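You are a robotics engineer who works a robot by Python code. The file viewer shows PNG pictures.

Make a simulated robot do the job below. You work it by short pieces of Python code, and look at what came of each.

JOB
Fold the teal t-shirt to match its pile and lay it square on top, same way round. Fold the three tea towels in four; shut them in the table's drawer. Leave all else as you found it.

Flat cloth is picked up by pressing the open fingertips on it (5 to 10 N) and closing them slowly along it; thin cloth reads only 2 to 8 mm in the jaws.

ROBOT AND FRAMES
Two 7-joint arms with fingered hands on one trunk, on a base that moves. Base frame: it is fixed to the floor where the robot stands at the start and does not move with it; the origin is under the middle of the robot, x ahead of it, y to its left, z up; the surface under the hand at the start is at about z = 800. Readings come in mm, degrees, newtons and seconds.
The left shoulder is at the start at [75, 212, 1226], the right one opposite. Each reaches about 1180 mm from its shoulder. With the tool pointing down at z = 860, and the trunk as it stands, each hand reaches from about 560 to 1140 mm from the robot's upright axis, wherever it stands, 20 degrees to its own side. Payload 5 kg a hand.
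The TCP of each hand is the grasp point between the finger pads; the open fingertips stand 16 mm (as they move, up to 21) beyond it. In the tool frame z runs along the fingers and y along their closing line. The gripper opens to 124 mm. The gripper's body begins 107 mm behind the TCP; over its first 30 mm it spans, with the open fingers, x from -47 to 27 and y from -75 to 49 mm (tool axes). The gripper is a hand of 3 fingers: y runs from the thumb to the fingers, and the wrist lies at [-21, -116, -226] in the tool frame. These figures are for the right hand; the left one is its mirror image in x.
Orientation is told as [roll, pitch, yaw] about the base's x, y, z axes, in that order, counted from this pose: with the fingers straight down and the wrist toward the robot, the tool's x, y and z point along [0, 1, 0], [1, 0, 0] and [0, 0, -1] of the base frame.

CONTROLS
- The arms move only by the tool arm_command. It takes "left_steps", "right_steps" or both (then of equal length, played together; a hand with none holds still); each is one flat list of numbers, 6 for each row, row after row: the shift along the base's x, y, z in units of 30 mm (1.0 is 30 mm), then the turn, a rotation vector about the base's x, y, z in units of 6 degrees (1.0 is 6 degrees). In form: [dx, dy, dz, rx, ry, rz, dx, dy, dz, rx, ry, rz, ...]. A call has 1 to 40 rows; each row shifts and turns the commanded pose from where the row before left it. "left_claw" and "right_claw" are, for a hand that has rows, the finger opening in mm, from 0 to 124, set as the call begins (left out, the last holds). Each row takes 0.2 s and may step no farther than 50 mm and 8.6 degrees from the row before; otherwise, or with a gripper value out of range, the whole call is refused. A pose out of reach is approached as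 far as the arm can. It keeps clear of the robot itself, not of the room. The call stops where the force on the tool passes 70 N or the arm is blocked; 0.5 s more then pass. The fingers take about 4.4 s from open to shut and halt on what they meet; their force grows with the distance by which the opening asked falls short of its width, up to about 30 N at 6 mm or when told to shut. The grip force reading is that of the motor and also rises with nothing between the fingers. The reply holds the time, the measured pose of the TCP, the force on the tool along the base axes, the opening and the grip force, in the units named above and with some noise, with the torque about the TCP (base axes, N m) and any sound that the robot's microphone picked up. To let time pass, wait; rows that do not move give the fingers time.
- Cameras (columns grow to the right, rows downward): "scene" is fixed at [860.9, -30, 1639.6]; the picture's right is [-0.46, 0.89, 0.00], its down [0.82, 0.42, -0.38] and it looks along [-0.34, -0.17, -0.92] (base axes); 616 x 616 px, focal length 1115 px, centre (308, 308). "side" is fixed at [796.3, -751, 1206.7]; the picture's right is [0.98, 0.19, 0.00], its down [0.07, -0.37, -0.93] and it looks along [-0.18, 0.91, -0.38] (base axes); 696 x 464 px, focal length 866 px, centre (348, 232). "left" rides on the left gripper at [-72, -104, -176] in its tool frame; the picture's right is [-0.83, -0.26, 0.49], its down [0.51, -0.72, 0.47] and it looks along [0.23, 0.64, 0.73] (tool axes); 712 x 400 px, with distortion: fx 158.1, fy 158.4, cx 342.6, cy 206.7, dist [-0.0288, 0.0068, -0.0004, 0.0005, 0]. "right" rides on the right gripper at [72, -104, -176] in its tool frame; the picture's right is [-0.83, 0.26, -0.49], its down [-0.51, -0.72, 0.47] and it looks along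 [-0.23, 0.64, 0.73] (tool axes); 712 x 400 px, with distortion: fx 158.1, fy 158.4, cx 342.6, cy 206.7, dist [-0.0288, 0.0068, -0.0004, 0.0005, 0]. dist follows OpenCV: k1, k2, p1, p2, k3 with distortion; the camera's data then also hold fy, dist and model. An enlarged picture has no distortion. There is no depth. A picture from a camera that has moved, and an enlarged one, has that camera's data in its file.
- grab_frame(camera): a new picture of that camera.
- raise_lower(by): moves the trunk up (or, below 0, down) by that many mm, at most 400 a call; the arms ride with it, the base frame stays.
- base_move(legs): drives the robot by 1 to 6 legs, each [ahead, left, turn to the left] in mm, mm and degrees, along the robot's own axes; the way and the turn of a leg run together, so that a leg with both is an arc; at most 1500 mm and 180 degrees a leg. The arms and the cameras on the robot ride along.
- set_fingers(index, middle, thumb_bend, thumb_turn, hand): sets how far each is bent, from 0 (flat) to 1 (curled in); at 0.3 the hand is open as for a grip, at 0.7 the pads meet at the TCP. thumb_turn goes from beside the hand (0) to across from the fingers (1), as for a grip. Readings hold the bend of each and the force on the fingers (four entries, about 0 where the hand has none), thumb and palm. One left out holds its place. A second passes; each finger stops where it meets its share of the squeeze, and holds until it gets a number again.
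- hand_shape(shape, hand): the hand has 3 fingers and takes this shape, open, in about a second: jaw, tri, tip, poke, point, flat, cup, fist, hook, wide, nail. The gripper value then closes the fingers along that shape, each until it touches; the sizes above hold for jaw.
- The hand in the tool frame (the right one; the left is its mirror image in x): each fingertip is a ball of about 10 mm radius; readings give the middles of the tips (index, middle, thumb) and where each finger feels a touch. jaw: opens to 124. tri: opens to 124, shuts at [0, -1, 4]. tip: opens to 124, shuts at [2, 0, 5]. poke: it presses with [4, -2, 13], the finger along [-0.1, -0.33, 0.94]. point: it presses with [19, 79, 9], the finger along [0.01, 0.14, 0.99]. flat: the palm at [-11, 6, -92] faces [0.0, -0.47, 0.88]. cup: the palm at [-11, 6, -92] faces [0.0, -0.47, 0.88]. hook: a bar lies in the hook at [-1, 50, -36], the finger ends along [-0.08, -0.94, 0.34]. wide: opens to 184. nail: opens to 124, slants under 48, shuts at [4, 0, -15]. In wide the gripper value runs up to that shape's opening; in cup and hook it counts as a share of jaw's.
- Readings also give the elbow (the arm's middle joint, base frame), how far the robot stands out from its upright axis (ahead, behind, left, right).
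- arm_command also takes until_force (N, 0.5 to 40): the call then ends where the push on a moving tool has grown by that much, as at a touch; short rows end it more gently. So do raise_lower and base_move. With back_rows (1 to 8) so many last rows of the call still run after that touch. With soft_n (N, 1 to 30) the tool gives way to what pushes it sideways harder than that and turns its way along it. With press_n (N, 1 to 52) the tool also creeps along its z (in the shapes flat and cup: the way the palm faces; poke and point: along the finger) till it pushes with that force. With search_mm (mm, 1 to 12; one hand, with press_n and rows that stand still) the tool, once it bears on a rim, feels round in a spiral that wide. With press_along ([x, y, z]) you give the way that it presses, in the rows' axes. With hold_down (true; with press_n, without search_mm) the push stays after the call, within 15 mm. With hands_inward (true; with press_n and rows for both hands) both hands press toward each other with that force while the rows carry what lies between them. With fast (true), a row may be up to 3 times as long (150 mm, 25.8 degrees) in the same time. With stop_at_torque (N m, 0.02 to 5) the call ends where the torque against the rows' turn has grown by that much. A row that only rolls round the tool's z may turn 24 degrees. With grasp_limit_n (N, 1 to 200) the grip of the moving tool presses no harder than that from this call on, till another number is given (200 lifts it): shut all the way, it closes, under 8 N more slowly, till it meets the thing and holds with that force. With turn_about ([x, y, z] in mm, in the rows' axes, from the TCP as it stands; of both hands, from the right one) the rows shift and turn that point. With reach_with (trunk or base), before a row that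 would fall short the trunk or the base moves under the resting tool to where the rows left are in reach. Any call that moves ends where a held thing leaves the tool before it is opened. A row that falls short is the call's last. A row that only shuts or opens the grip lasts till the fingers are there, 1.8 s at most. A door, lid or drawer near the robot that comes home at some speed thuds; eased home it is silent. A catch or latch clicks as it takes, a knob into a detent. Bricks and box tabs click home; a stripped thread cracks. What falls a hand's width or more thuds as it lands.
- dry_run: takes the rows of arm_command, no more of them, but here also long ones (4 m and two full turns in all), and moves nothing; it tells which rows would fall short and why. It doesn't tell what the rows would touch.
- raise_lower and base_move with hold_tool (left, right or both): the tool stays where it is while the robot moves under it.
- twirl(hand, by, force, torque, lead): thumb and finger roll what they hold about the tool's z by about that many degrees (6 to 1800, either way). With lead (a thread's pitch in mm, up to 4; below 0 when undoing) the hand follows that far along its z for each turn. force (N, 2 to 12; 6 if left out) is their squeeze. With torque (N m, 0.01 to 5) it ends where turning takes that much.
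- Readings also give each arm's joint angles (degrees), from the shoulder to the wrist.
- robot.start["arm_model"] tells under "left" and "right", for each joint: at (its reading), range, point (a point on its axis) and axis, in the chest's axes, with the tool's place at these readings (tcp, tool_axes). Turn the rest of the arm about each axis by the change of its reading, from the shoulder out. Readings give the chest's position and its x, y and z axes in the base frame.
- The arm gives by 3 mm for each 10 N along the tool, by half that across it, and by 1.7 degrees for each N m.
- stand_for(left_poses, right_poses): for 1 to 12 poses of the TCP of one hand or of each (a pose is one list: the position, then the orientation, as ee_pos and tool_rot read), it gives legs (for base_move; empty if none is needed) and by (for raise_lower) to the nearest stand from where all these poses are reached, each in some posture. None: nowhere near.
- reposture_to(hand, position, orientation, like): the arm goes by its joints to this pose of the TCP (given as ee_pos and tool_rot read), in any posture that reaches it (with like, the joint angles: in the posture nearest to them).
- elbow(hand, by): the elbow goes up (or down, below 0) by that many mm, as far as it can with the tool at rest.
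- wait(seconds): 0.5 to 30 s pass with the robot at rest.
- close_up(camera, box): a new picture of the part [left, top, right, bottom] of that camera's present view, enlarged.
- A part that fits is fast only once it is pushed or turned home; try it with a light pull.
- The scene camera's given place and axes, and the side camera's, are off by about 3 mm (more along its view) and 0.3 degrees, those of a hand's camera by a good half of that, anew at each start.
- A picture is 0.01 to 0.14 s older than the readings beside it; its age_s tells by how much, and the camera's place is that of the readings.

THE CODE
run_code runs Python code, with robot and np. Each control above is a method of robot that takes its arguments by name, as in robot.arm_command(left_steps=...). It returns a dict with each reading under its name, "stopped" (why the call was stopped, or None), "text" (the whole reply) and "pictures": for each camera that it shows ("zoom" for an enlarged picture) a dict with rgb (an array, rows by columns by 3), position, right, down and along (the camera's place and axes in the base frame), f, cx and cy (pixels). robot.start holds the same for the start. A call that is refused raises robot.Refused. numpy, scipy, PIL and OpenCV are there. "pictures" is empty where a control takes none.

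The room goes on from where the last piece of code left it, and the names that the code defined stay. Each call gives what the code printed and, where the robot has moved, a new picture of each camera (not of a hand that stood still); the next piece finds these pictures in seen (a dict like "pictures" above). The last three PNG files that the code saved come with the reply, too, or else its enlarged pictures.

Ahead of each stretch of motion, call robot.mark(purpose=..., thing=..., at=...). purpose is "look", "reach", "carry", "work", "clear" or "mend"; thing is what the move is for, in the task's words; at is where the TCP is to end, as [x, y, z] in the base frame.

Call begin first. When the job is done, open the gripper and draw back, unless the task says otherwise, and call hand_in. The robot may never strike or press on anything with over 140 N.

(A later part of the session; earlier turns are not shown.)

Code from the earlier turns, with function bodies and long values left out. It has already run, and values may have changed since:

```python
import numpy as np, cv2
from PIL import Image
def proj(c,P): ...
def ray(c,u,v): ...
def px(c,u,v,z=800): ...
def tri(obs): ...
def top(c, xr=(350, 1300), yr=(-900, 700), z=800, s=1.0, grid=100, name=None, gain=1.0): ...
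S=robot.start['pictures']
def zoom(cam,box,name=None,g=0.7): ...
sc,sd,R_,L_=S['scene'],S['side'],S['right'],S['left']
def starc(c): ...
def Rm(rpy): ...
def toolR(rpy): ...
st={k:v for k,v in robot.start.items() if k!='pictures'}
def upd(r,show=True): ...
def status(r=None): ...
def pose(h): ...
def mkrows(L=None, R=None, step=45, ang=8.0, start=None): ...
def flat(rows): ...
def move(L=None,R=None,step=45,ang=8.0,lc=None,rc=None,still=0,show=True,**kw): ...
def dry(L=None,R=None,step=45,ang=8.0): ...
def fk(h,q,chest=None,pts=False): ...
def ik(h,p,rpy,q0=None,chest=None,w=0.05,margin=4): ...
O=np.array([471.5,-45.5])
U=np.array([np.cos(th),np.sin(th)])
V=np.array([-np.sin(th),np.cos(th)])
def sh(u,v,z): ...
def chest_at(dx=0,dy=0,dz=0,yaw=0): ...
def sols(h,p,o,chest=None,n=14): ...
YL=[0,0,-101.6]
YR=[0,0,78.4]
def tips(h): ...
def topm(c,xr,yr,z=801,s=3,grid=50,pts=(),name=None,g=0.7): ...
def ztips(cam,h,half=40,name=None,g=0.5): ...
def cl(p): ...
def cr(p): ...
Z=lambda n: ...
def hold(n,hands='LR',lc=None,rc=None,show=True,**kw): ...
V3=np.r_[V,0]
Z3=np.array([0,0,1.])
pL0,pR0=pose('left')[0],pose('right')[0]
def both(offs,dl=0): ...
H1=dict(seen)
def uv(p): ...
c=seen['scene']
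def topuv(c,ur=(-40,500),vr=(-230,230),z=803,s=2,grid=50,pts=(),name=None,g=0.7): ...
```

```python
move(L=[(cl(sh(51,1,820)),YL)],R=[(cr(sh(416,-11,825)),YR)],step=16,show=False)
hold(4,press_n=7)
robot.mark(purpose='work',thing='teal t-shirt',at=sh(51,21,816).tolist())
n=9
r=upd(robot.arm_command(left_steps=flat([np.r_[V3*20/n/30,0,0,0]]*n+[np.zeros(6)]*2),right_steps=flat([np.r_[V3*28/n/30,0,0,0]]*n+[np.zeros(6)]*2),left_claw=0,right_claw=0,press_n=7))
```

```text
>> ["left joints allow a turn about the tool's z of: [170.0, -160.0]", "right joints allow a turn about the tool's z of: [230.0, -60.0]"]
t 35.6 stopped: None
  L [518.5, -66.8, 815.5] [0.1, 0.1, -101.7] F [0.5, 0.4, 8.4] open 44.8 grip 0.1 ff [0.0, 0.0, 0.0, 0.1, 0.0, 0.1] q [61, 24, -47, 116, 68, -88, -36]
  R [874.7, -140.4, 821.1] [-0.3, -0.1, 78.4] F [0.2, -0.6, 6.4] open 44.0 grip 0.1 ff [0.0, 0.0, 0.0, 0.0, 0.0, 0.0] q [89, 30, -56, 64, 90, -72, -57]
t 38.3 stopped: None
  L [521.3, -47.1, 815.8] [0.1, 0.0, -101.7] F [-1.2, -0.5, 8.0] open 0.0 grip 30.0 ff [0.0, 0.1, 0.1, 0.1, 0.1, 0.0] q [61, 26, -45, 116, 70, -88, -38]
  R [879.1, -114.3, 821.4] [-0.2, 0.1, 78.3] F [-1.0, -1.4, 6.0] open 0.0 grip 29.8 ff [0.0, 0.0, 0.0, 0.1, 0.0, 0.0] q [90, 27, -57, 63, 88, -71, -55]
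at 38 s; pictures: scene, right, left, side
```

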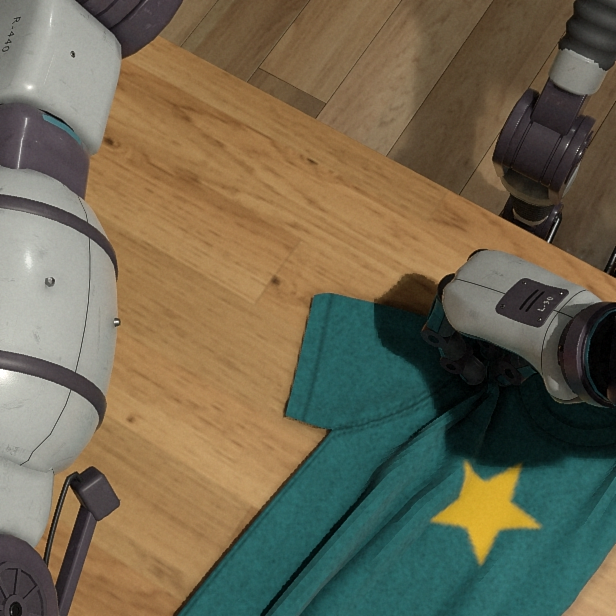

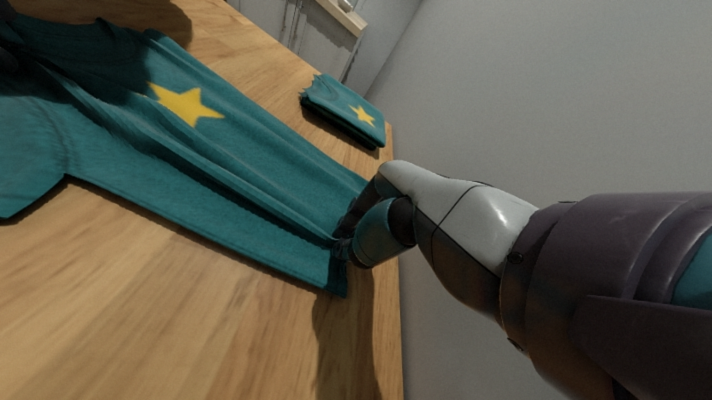

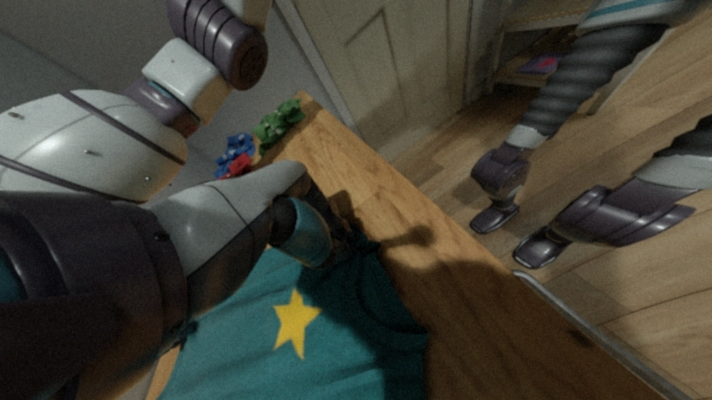

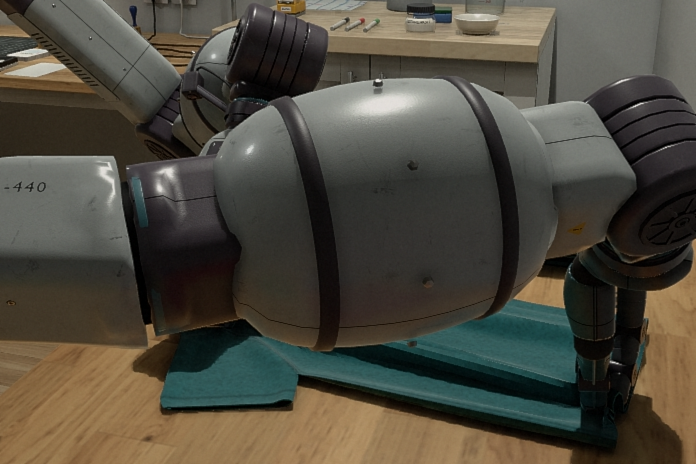

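```python
pL0,pR0=pose('left')[0],pose('right')[0]
robot.mark(purpose='work',thing='teal t-shirt',at=(pL0+150*V3+150*Z3).tolist())
move(**both([4*V3+20*Z3,70*V3+105*Z3,152*V3+150*Z3]),step=[12,22,18])
zoom('right',[0,60,400,330],'a.png',0.55); zoom('side',[150,130,696,400],'b.png',0.5)
```

```text
t 41.7 stopped: None
  L [553.3, 103.0, 961.8] [-0.1, -0.1, -101.7] F [0.6, -0.4, -0.2] open 0.0 grip 29.8 ff [0.1, 0.1, 0.0, 0.0, 0.1, 0.0] q [68, 37, -30, 120, 90, -98, -38]
  R [910.0, 34.8, 968.2] [-0.1, 0.1, 78.4] F [-0.7, 0.5, -0.4] open 0.0 grip 29.4 ff [0.0, 0.0, 0.1, 0.0, 0.0, 0.0] q [101, 14, -57, 57, 86, -76, -44]
  >> ["left joints allow a turn about the tool's z of: [160.0, -180.0]", "right joints allow a turn about the tool's z of: [180.0, -40.0]"]
at 42 s; pictures: scene, right, left, side, a.png, b.png
```

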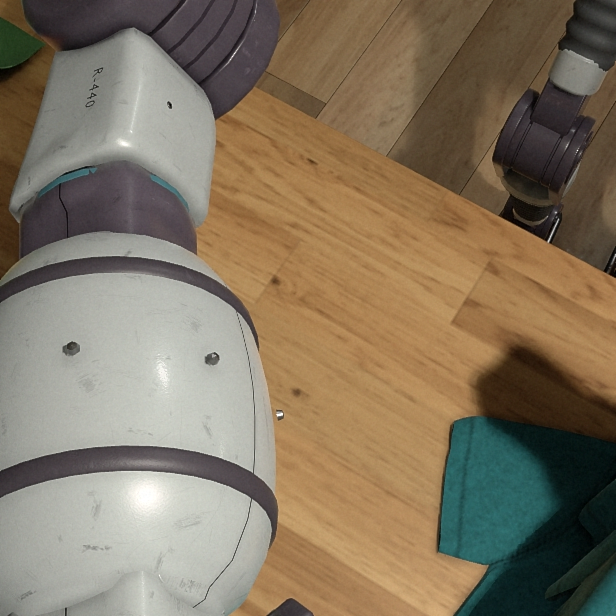

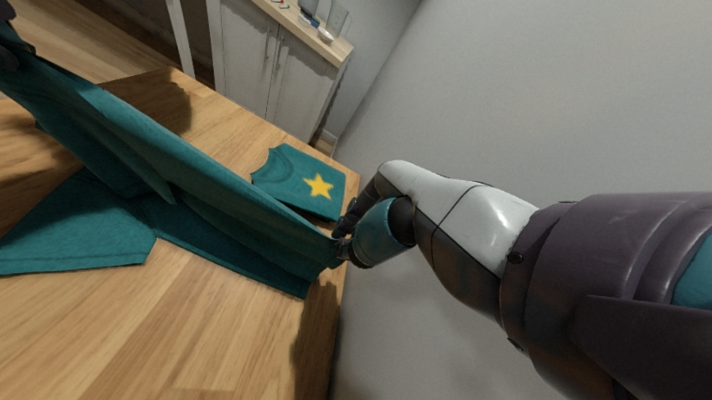

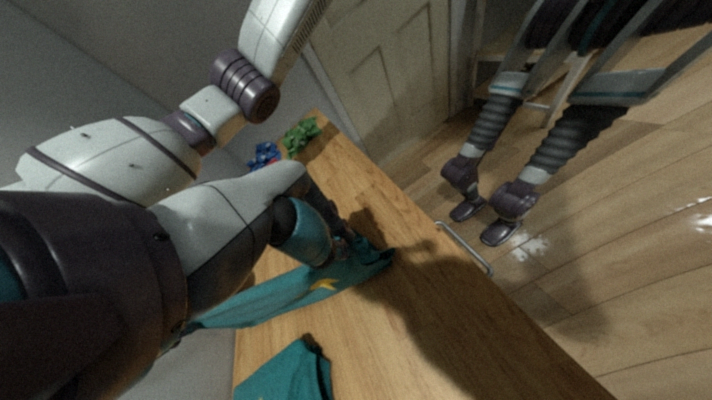

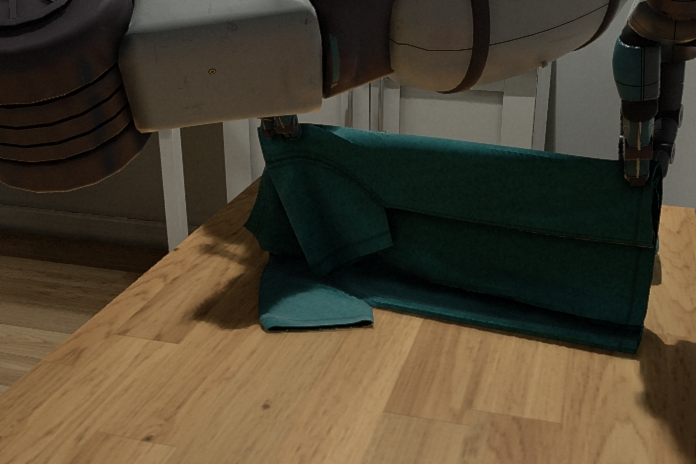

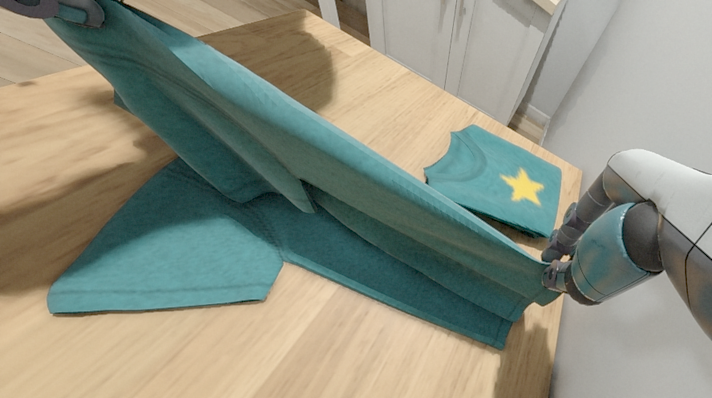

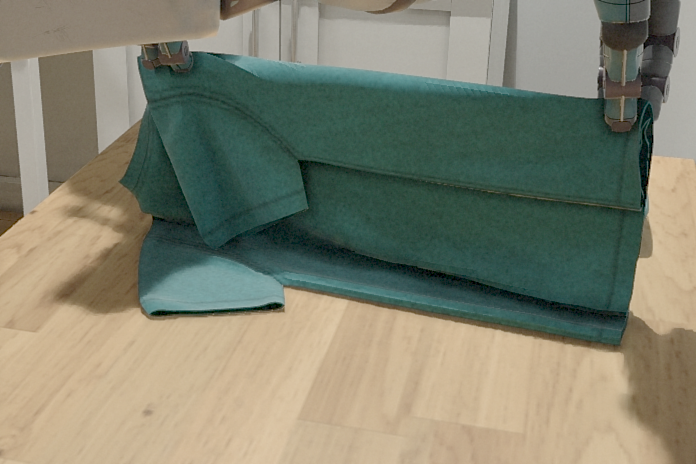

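```python
H2=dict(seen)
robot.mark(purpose='work',thing='teal t-shirt',at=(pL0-3*V3+8*Z3).tolist())
move(**both([140*V3+128*Z3,78*V3+62*Z3,25*V3+18*Z3,-3*V3+8*Z3]),step=[14,16,15,11])
zoom('right',[0,20,400,330],'a.png',0.55); zoom('side',[520,260,696,420],'b.png',0.5)
```

```text
t 46.1 stopped: None
  L [520.5, -50.2, 824.4] [-0.1, 0.0, -101.3] F [0.5, -0.1, 0.7] open 0.0 grip 30.0 ff [0.0, 0.1, 0.1, 0.1, 0.1, 0.0] q [61, 25, -45, 117, 70, -88, -36]
  R [878.6, -116.9, 828.7] [0.2, -0.3, 78.4] F [-0.4, 0.2, 0.3] open 0.0 grip 29.9 ff [0.1, 0.1, 0.0, 0.0, 0.1, 0.1] q [90, 28, -56, 63, 89, -72, -55]
  >> ["left joints allow a turn about the tool's z of: [170.0, -160.0]", "right joints allow a turn about the tool's z of: [220.0, -60.0]"]
at 46 s; pictures: scene, right, left, side, a.png, b.png
```

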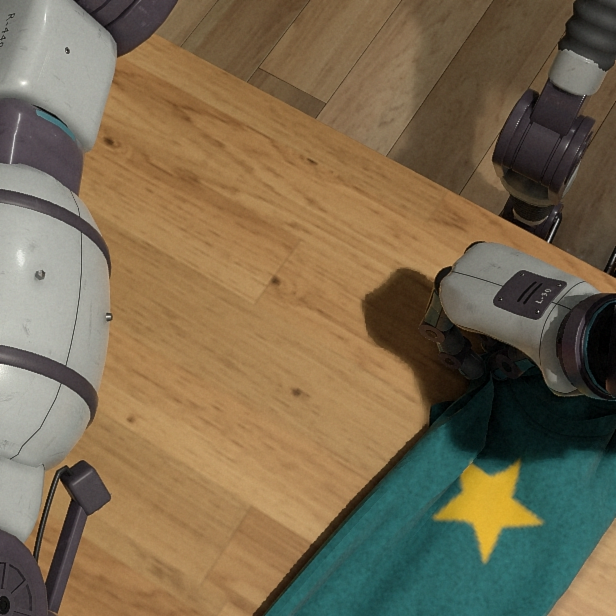

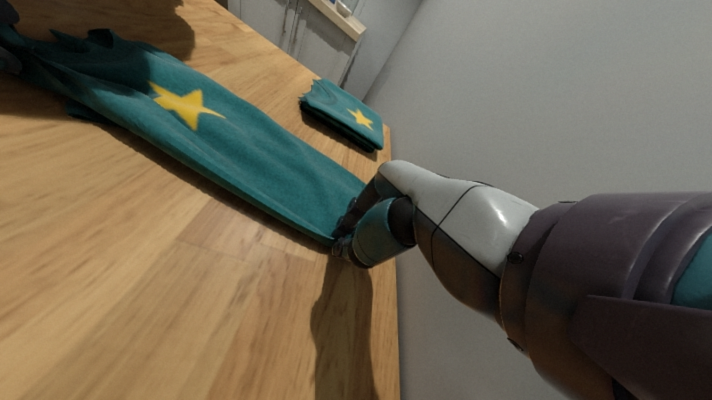

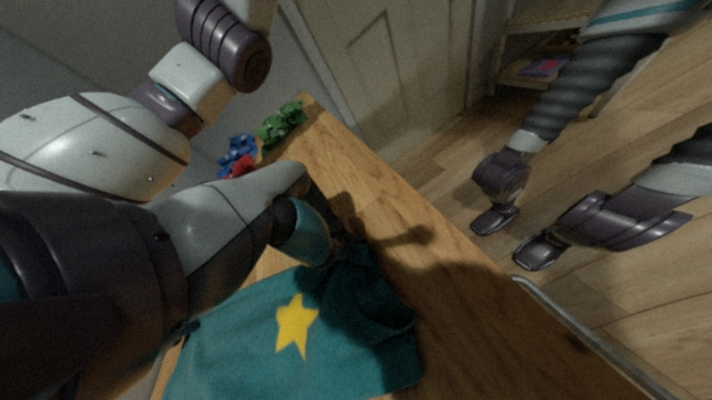

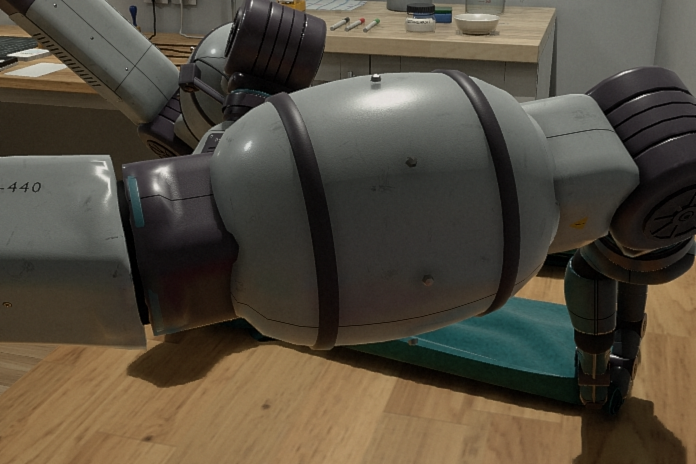

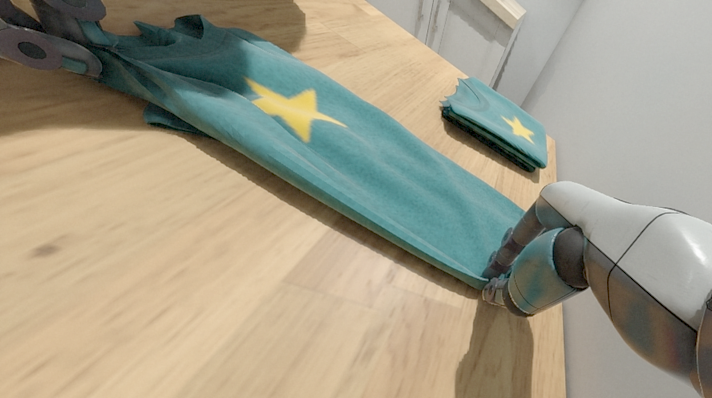

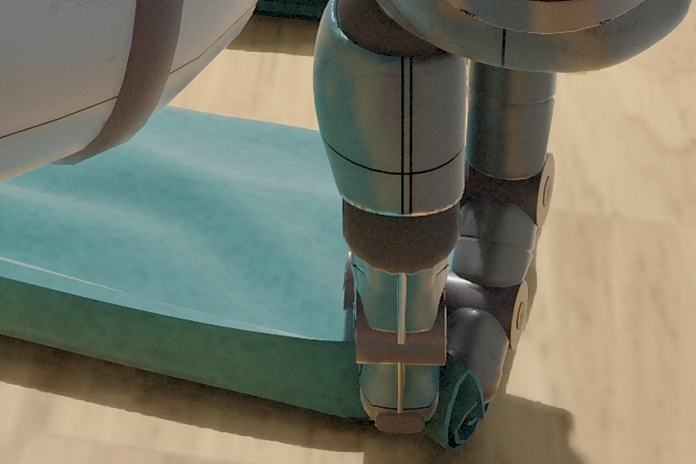

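```python
topuv(seen['right'],vr=(-80,230),name='a.png',pts=tips('right'),z=808); topuv(seen['left'],vr=(-80,230),name='b.png',pts=tips('left'),z=808,g=0.5)
zoom('left',[260,220,480,400],'c.png',0.4);
```

```text
at 46 s; pictures: a.png, b.png, c.png
```

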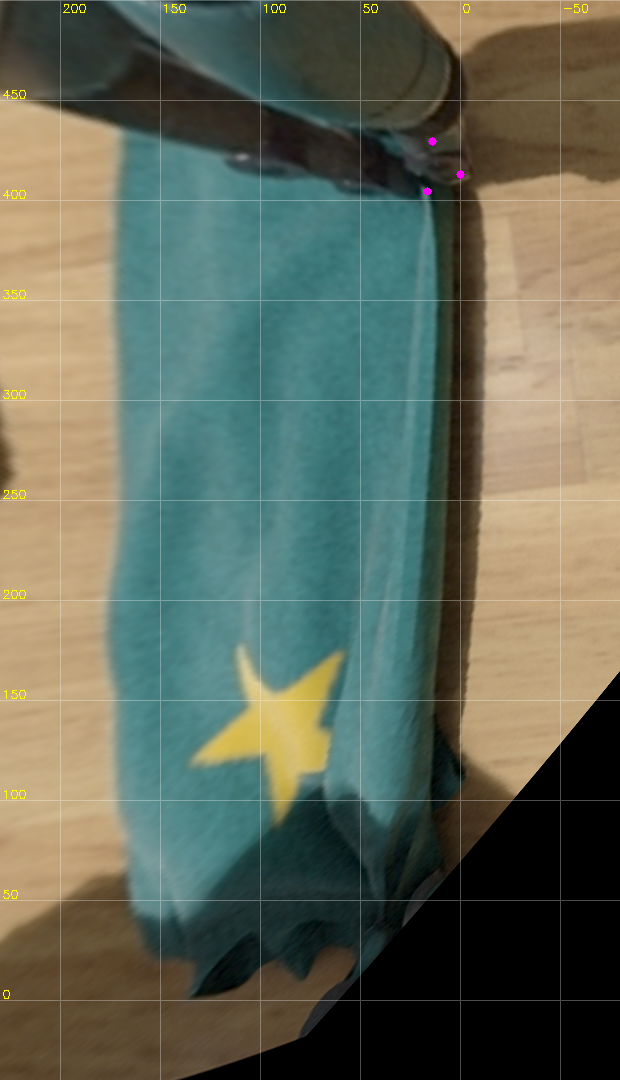

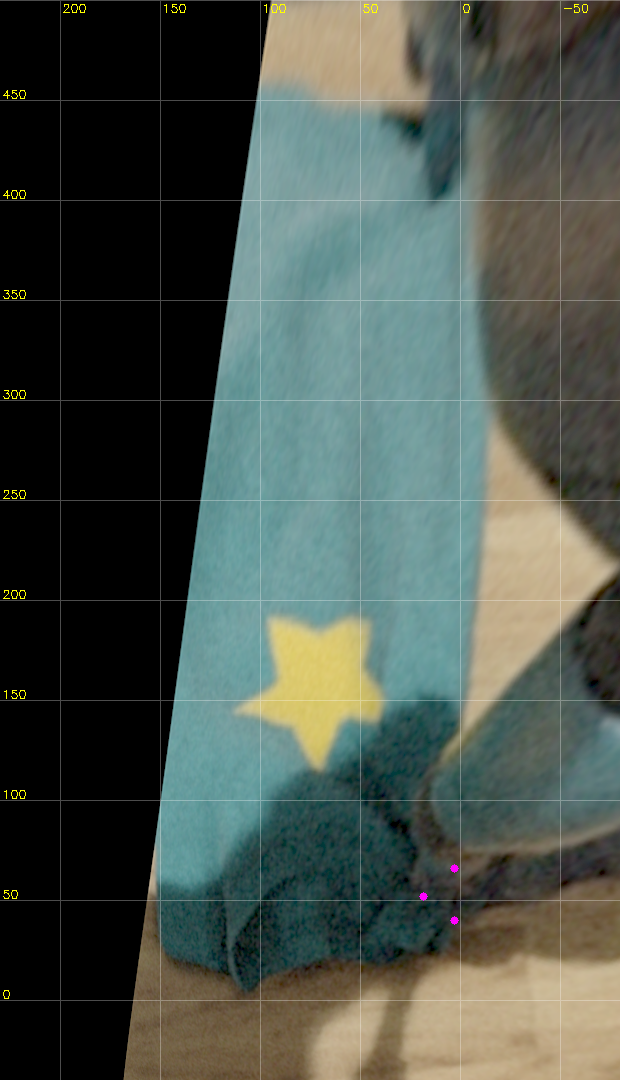

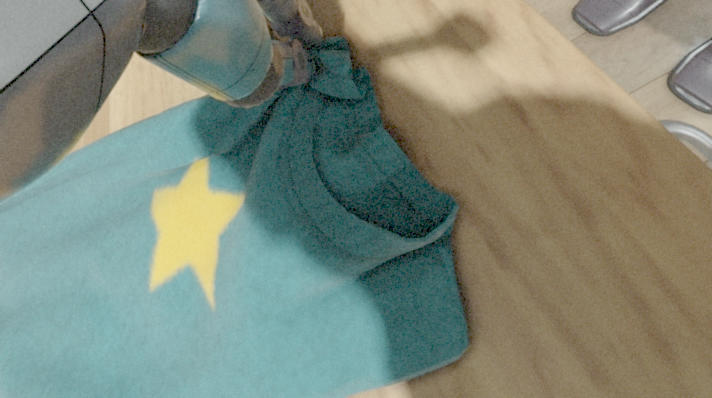

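```python
move(L=[(pL0-16*V3+8*Z3,YL)],R=[(pR0-8*V3+8*Z3,YR)],step=6,show=False)
robot.mark(purpose='clear',thing='teal t-shirt',at=(pL0-34*V3+8*Z3).tolist())
move(L=[(pL0-34*V3+8*Z3,YL)],R=[(pR0-26*V3+8*Z3,YR)],step=3,lc=36,rc=36,still=1)
c=robot.grab_frame(camera='right')['pictures']['right']; topuv(c,vr=(-80,230),name='a.png',pts=tips('right'),z=808)
zoom('left',[260,200,480,400],'b.png',0.4); zoom('scene',[380,280,616,516],'c.png',0.45);
```

```text
>> ["left joints allow a turn about the tool's z of: [170.0, -160.0]", "right joints allow a turn about the tool's z of: [220.0, -60.0]"]
t 49.7 stopped: None
  L [514.9, -81.4, 823.7] [-0.2, 0.0, -101.3] F [0.2, -0.1, 0.2] open 37.8 grip 0.0 ff [0.0, 0.0, 0.1, 0.1, 0.0, 0.0] q [62, 22, -47, 116, 68, -88, -34]
  R [874.1, -139.4, 829.6] [-0.1, 0.1, 78.4] F [0.1, 0.1, 0.4] open 36.2 grip 0.0 ff [0.0, 0.1, 0.0, 0.0, 0.0, 0.1] q [89, 30, -55, 65, 89, -73, -56]
  >> ["left joints allow a turn about the tool's z of: [170.0, -150.0]", "right joints allow a turn about the tool's z of: [230.0, -60.0]"]
at 50 s; pictures: scene, right, left, side, a.png, b.png, c.png
```

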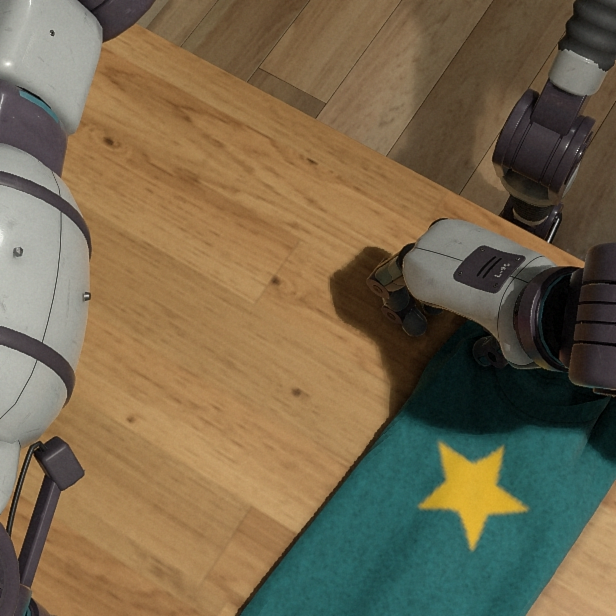

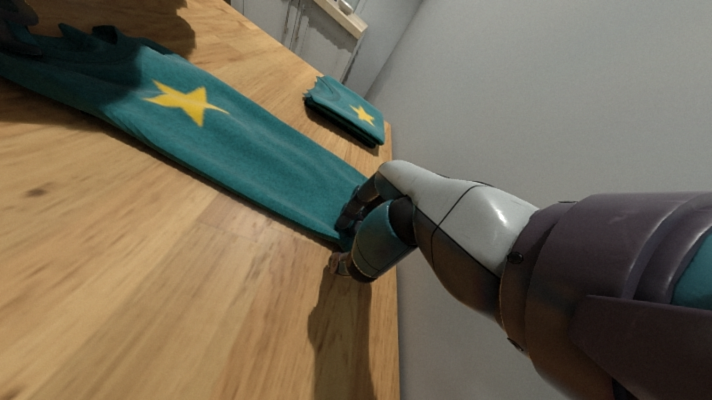

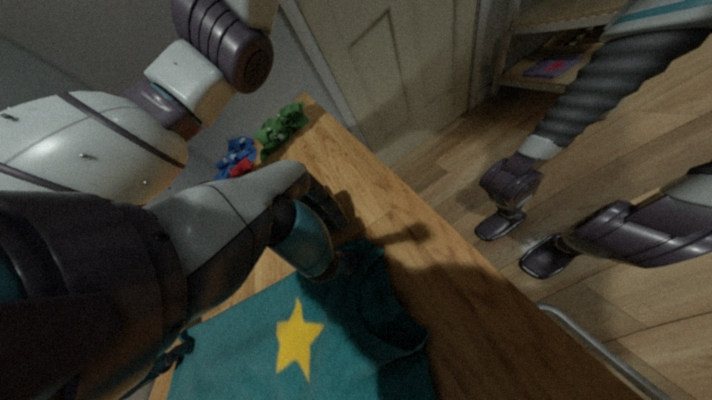

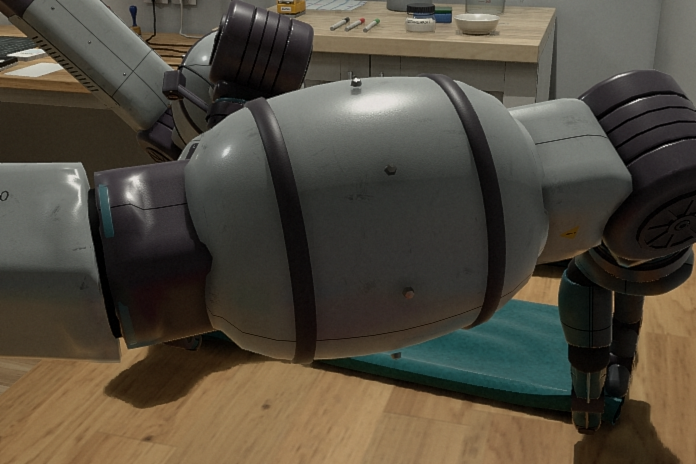

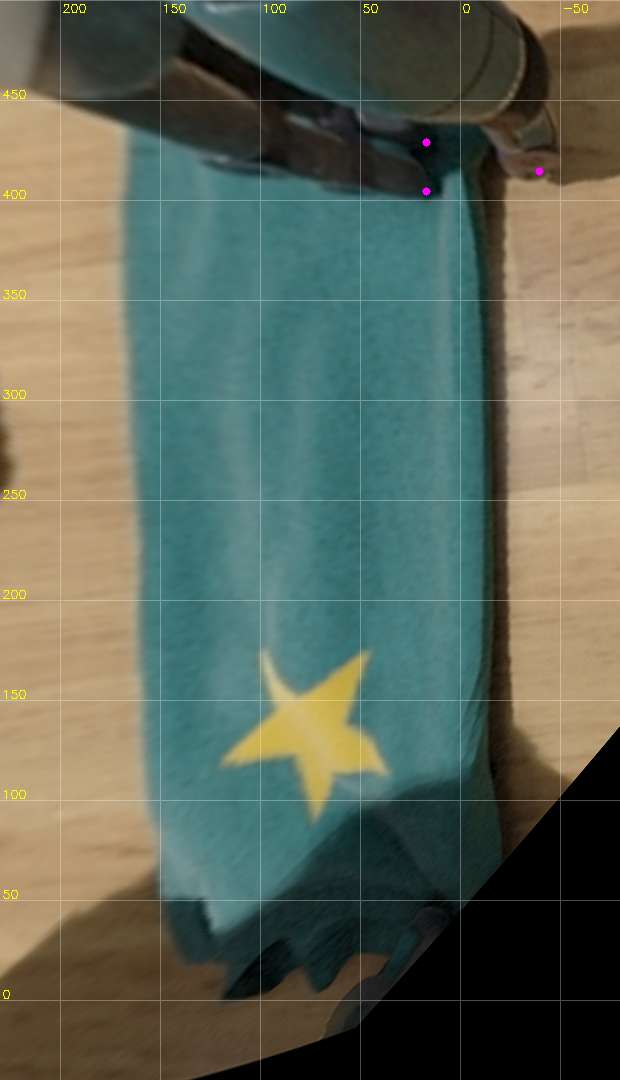

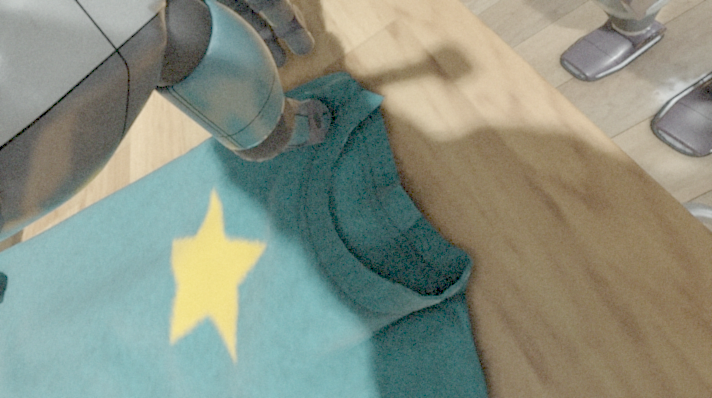

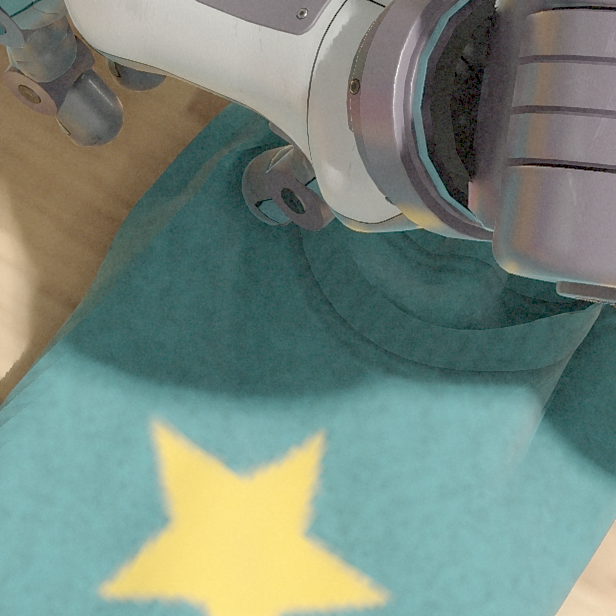

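```python
def crop(c,box,name,s=5,g=0.6):
    im=c['rgb'][box[1]:box[3],box[0]:box[2]]; im=cv2.resize(im,None,fx=s,fy=s,interpolation=cv2.INTER_CUBIC); im=np.clip(255*(im/255.)**g,0,255).astype(np.uint8).copy()
    for x in range(int(np.ceil(box[0]/20)*20),box[2],20): cv2.putText(im,str(x),(int((x-box[0]+.5)*s),10),0,.35,(255,0,0),1); cv2.line(im,(int((x-box[0]+.5)*s),0),(int((x-box[0]+.5)*s),5),(255,0,0),1)
    for y in range(int(np.ceil(box[1]/20)*20),box[3],20): cv2.putText(im,str(y),(6,int((y-box[1]+.5)*s)),0,.35,(255,0,0),1); cv2.line(im,(0,int((y-box[1]+.5)*s)),(5,int((y-box[1]+.5)*s)),(255,0,0),1)
    Image.fromarray(im).save(name)
crop(H2['right'],(280,90,400,210),'a.png',6); crop(S['left'],(180,260,300,400),'b.png',6); crop(H2['left'],(410,190,530,300),'c.png',6)
```

```text
at 50 s; pictures: a.png, b.png, c.png
```

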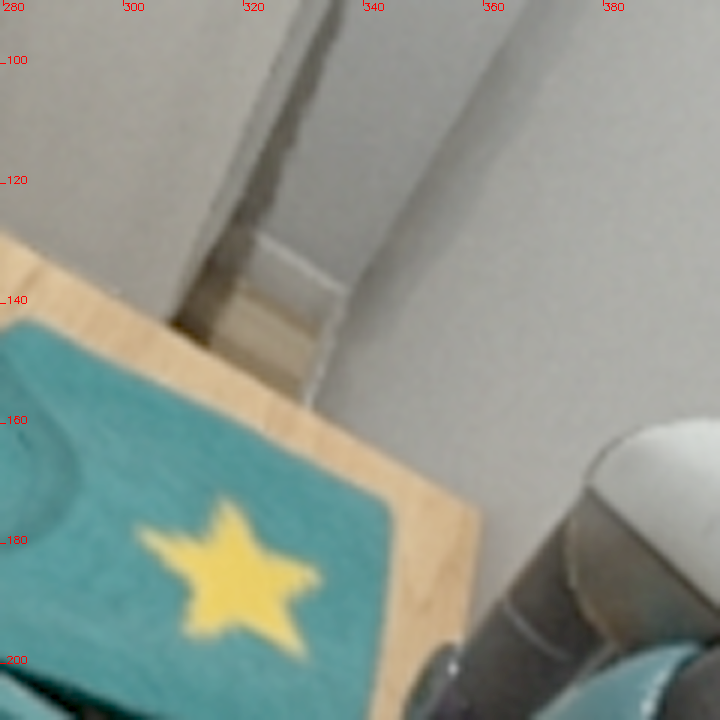

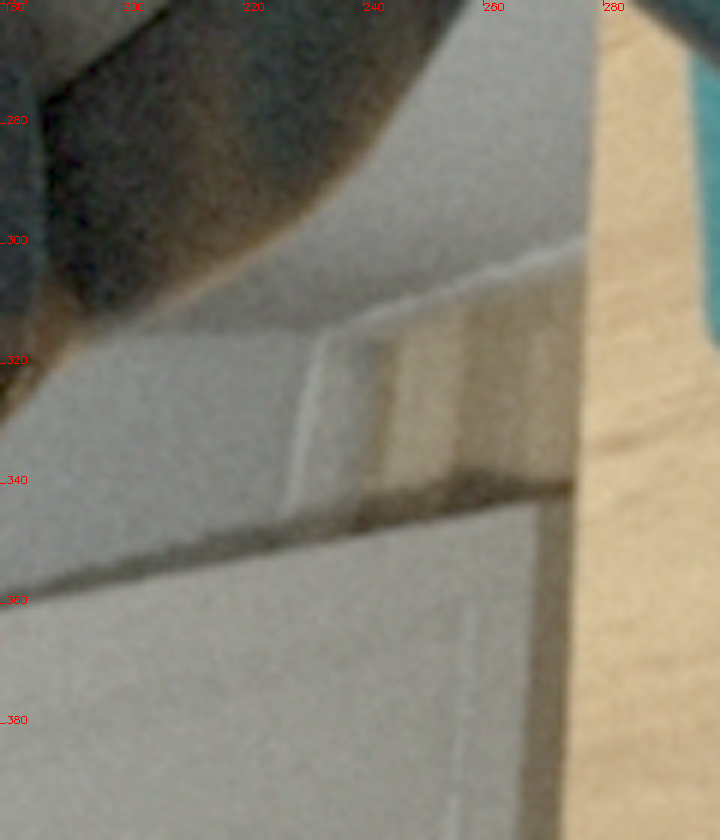

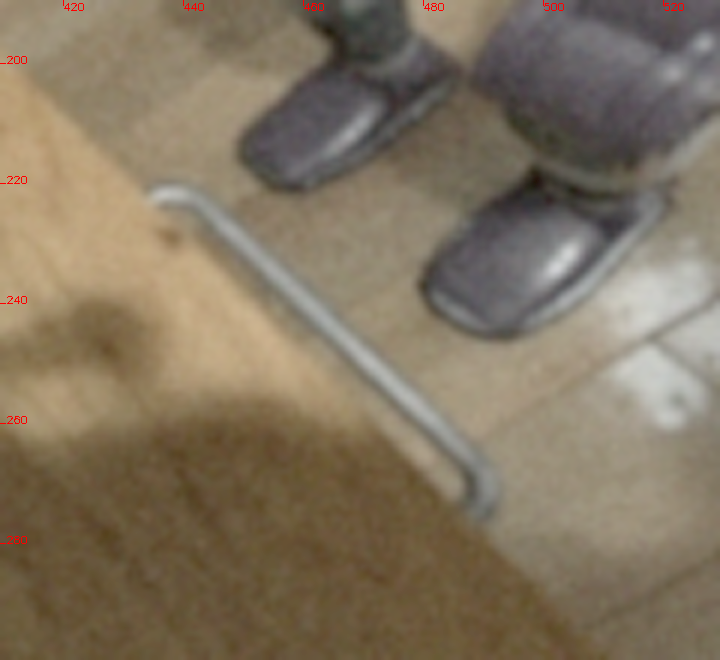

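```python
print('corner skirting top',tri([(H2['right'],337,138),(S['left'],233.5,315)]))
print('floor corner',px(H2['right'],333,147,0),px(S['left'],242,316,0),px(S['left'],276,305,0))
for z in (80,100): print(z,px(H2['right'],337,138,z),px(H2['right'],331.5,156,z),px(S['left'],233.5,315,z),px(S['left'],276,298.5,z))
print('table corner',px(H2['right'],360,175),px(R_,161,40))
print('handle right bend',tri([(H2['left'],440,221.5),(H1['left'],520,325),(seen['left'],549,309)]))
for z in (700,720,740): print(z,px(H2['left'],440,221.5,z),px(H2['left'],490,270,z))
```

```text
corner skirting top (array([1118.1, 1570.2,  186.6]), [5.8, 5.8])
floor corner [1152.7 1672.1    0. ] [1150.2 1729.2    0. ] [1104.7 1284.     0. ]
80 [1155.  1763.2   80. ] [1134.2 1387.5   80. ] [1161.7 1733.6   80. ] [1123.4 1195.5   80. ]
100 [1148.6 1729.   100. ] [1128.2 1360.4  100. ] [1152.8 1700.9  100. ] [1115.2 1173.5  100. ]
table corner [1042.9  390.4  800. ] [1050.5  389.   800. ]
handle right bend (array([384. ,  84. , 722.4]), [1.4, 2.2, 0.7])
700 [376.1  77.1 700. ] [389.1 213.1 700. ]
720 [381.9  83.6 720. ] [394.4 213.4 720. ]
740 [387.8  90.2 740. ] [399.6 213.8 740. ]
at 50 s; pictures: none, as the robot has not moved
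```

```python
YL2=[0,0,-35.5]; YR2=[0,0,14.5]
pl,pr=pose('left')[0],pose('right')[0]
Lw=[(pl+[0,0,45],YL),([600,30,890],[0,0,-70]),(cl(sh(225,137,855)),YL2)]
Rw=[(pr+[0,0,45],YR),([790,-140,890],[0,0,48]),(cr(sh(227,13,855)),YR2)]
dry(L=Lw,R=Rw)
dry(L=Lw+[(cl(sh(225,137,1060)),YL2),(cl([730,284,1075]),[0,0,-26]),(cl([941,284,865]),[0,-8,-26])],R=Rw+[(cr(sh(227,13,1060)),YR2),(cr([730,160,1075]),[0,0,24]),(cr([941,160,865]),[0,-8,24])])
print(toolR([0,-8,0]))
```

```text
10 every row is in reach
left fingertips at the last pose, as now bent (base frame): [[733.0, 10.0, 850.0], [748.0, 29.0, 851.0], [693.0, 50.0, 852.0]]
right fingertips at the last pose, as now bent (base frame): [[718.0, -65.0, 850.0], [724.0, -88.0, 850.0], [665.0, -88.0, 852.0]]
28 every row is in reach
left fingertips at the last pose, as now bent (base frame): [[959.0, 254.0, 864.0], [970.0, 275.0, 865.0], [913.0, 286.0, 858.0]]
right fingertips at the last pose, as now bent (base frame): [[960.0, 177.0, 864.0], [970.0, 155.0, 863.0], [912.0, 146.0, 858.0]]
[[ 0.          0.99026807  0.1391731 ]
 [ 1.          0.          0.        ]
 [ 0.          0.1391731  -0.99026807]]
at 50 s; pictures: scene, side
```

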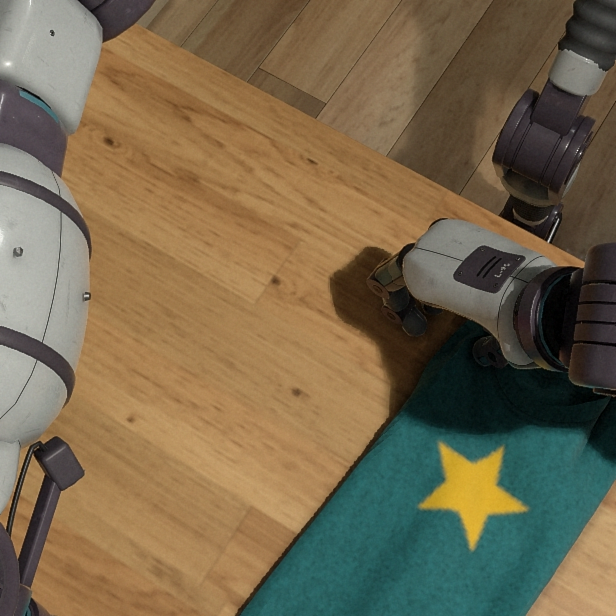

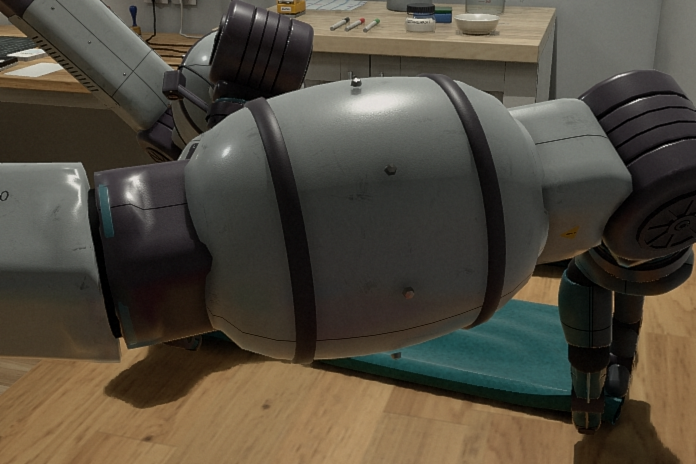

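```python
robot.mark(purpose='reach',thing='teal t-shirt',at=sh(225,137,822).tolist())
move(L=Lw[:2]+[(cl(sh(220,150,870)),YL2)],R=Rw[:2]+[(cr(sh(230,0,870)),YR2)],step=[20,35,35],ang=7,lc=42,rc=42)
print(st['left_elbow'],st['right_elbow'])
G=lambda k: robot.grab_frame(camera=k)['pictures'][k]
topuv(G('right'),vr=(-80,230),name='a.png',pts=tips('right'),z=812); topuv(G('left'),vr=(-80,230),name='b.png',pts=tips('left'),z=812,g=0.55); topuv(G('side'),vr=(-80,230),name='c.png',z=812,g=0.55);
```

```text
t 52.9 stopped: None
  L [714.1, 46.7, 869.8] [0.0, 0.4, -35.8] F [-0.1, -0.3, 0.5] open 42.4 grip 0.1 ff [0.0, 0.1, 0.0, 0.0, 0.1, 0.0] q [63, 25, -33, 111, 39, -86, 10]
  R [693.9, -94.4, 869.9] [0.0, -0.1, 14.6] F [-0.1, 0.1, 0.0] open 40.8 grip 0.0 ff [0.0, 0.0, 0.0, 0.0, 0.1, 0.1] q [78, 43, -58, 118, 38, -79, 48]
  >> ["left joints allow a turn about the tool's z of: [200.0, -70.0]", "right joints allow a turn about the tool's z of: [50.0, -220.0]"]
[350.9, 396.0, 881.1] [367.1, -518.2, 1001.9]
at 53 s; pictures: scene, right, left, side, a.png, b.png, c.png
```

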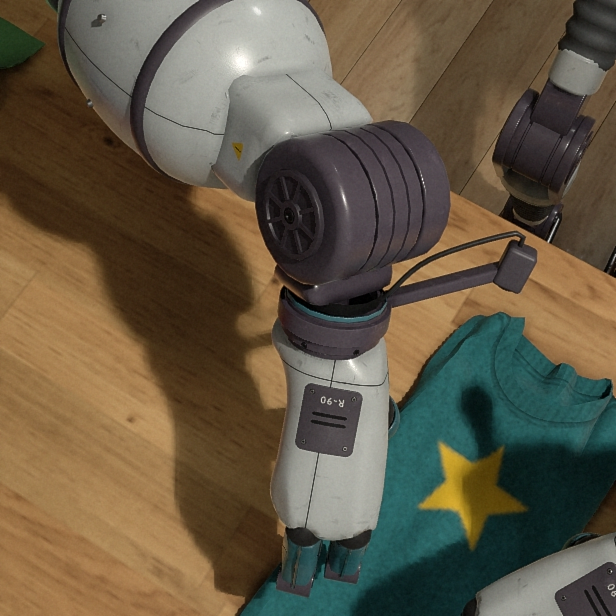

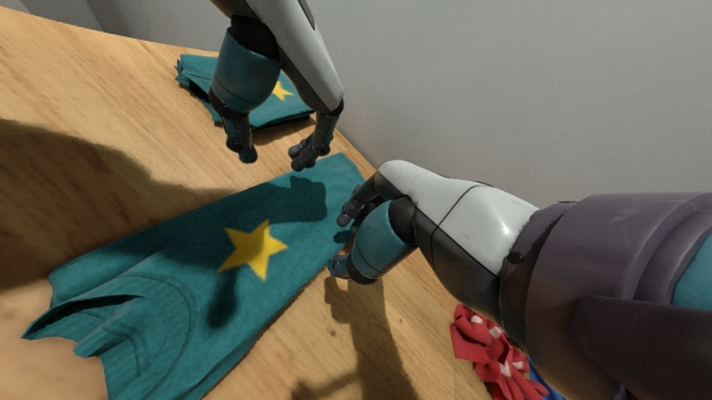

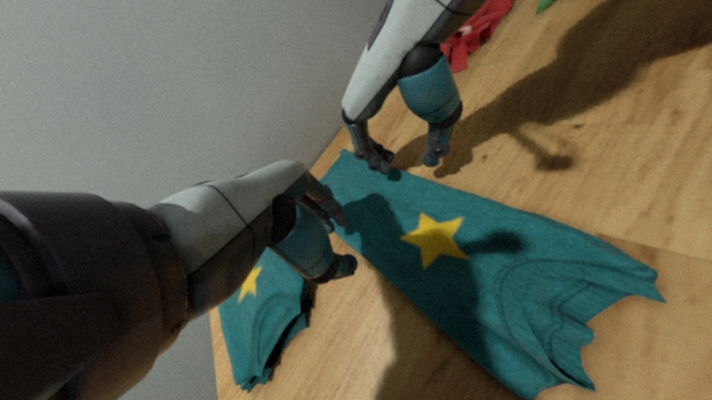

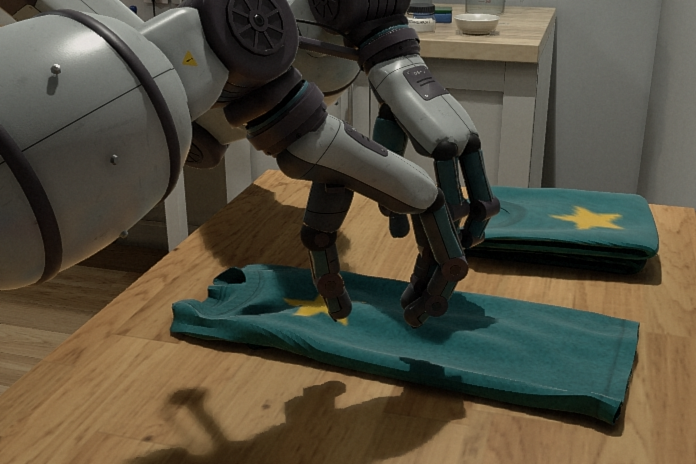

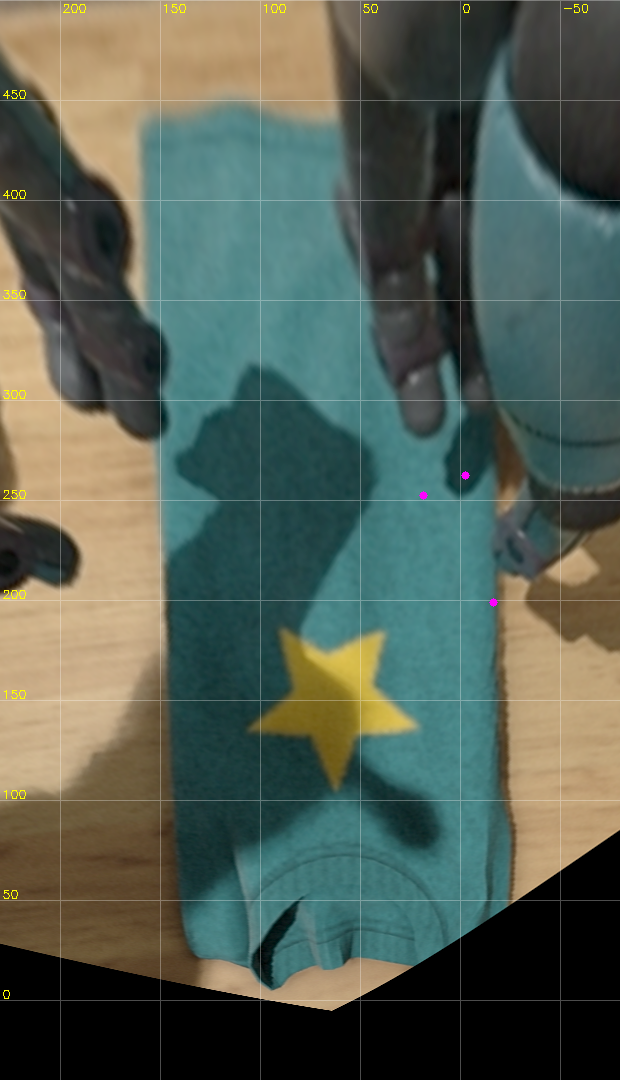

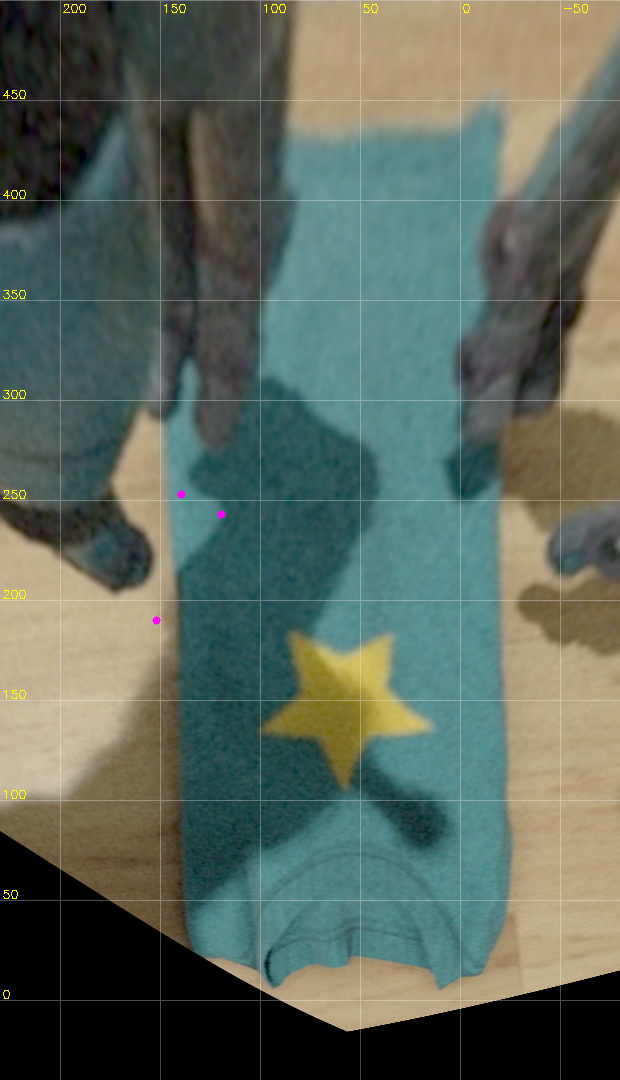

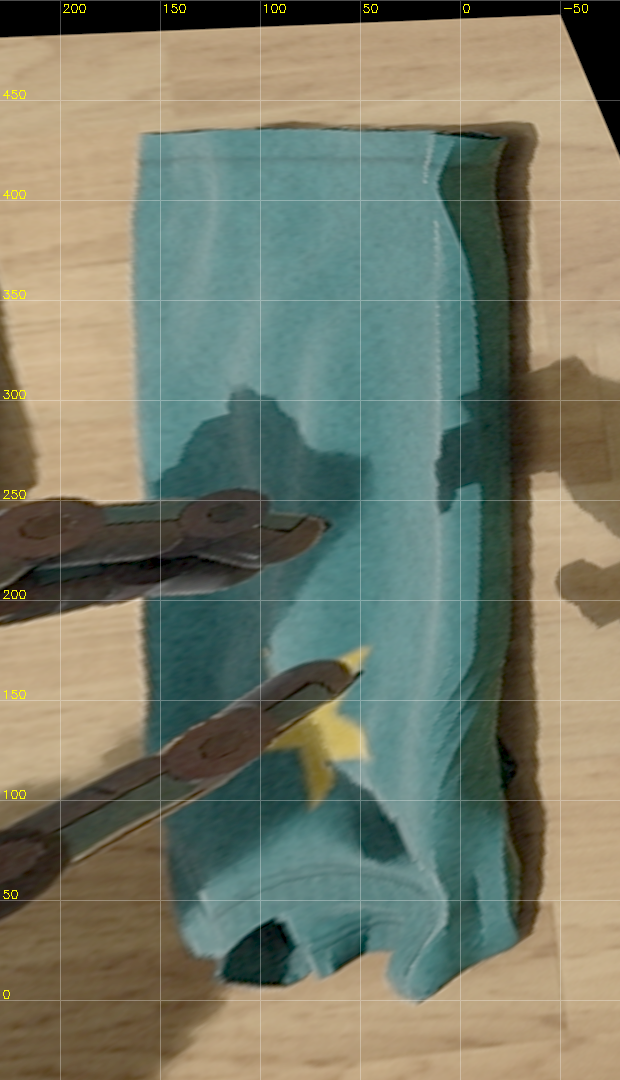

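```python
move(L=[(sh(224,119,845),YL2),(sh(224,119,823),YL2)],R=[(sh(225,4,848),YR2),(sh(225,4,826),YR2)],step=[16,12],show=False)
hold(4,press_n=8)
robot.mark(purpose='work',thing='teal t-shirt',at=sh(224,119,818).tolist())
hold(9,lc=0,rc=0,press_n=8)
zoom('side',[240,250,520,420],'a.png',0.5); zoom('right',[180,100,420,320],'b.png',0.5); zoom('left',[260,110,520,320],'c.png',0.5)
```

```text
>> ["left joints allow a turn about the tool's z of: [200.0, -60.0]", "right joints allow a turn about the tool's z of: [110.0, -220.0]"]
t 55.9 stopped: None
  L [714.9, 25.9, 817.2] [-0.1, -0.2, -35.3] F [-0.9, -1.1, 8.3] open 40.2 grip 0.0 ff [0.0, 0.0, 0.1, 0.1, 0.1, 0.0] q [60, 23, -36, 108, 35, -81, 9]
  R [692.5, -85.9, 822.9] [0.0, -0.2, 14.7] F [1.0, -0.1, 5.0] open 39.7 grip 0.0 ff [0.0, 0.1, 0.0, 0.0, 0.0, 0.1] q [74, 42, -60, 116, 33, -76, 49]
t 59.9 stopped: None
  L [713.8, 25.0, 817.3] [-0.1, -0.4, -35.4] F [-0.2, -3.4, 7.3] open 0.0 grip 30.0 ff [0.0, 0.1, 0.0, 0.1, 0.1, 0.0] q [60, 24, -36, 109, 35, -81, 9]
  R [692.7, -85.1, 822.3] [0.2, -0.3, 14.8] F [0.8, 2.3, 8.6] open 0.0 grip 29.7 ff [0.0, 0.1, 0.0, 0.1, 0.1, 0.0] q [74, 42, -60, 116, 33, -76, 49]
at 60 s; pictures: scene, right, left, side, a.png, b.png, c.png
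```

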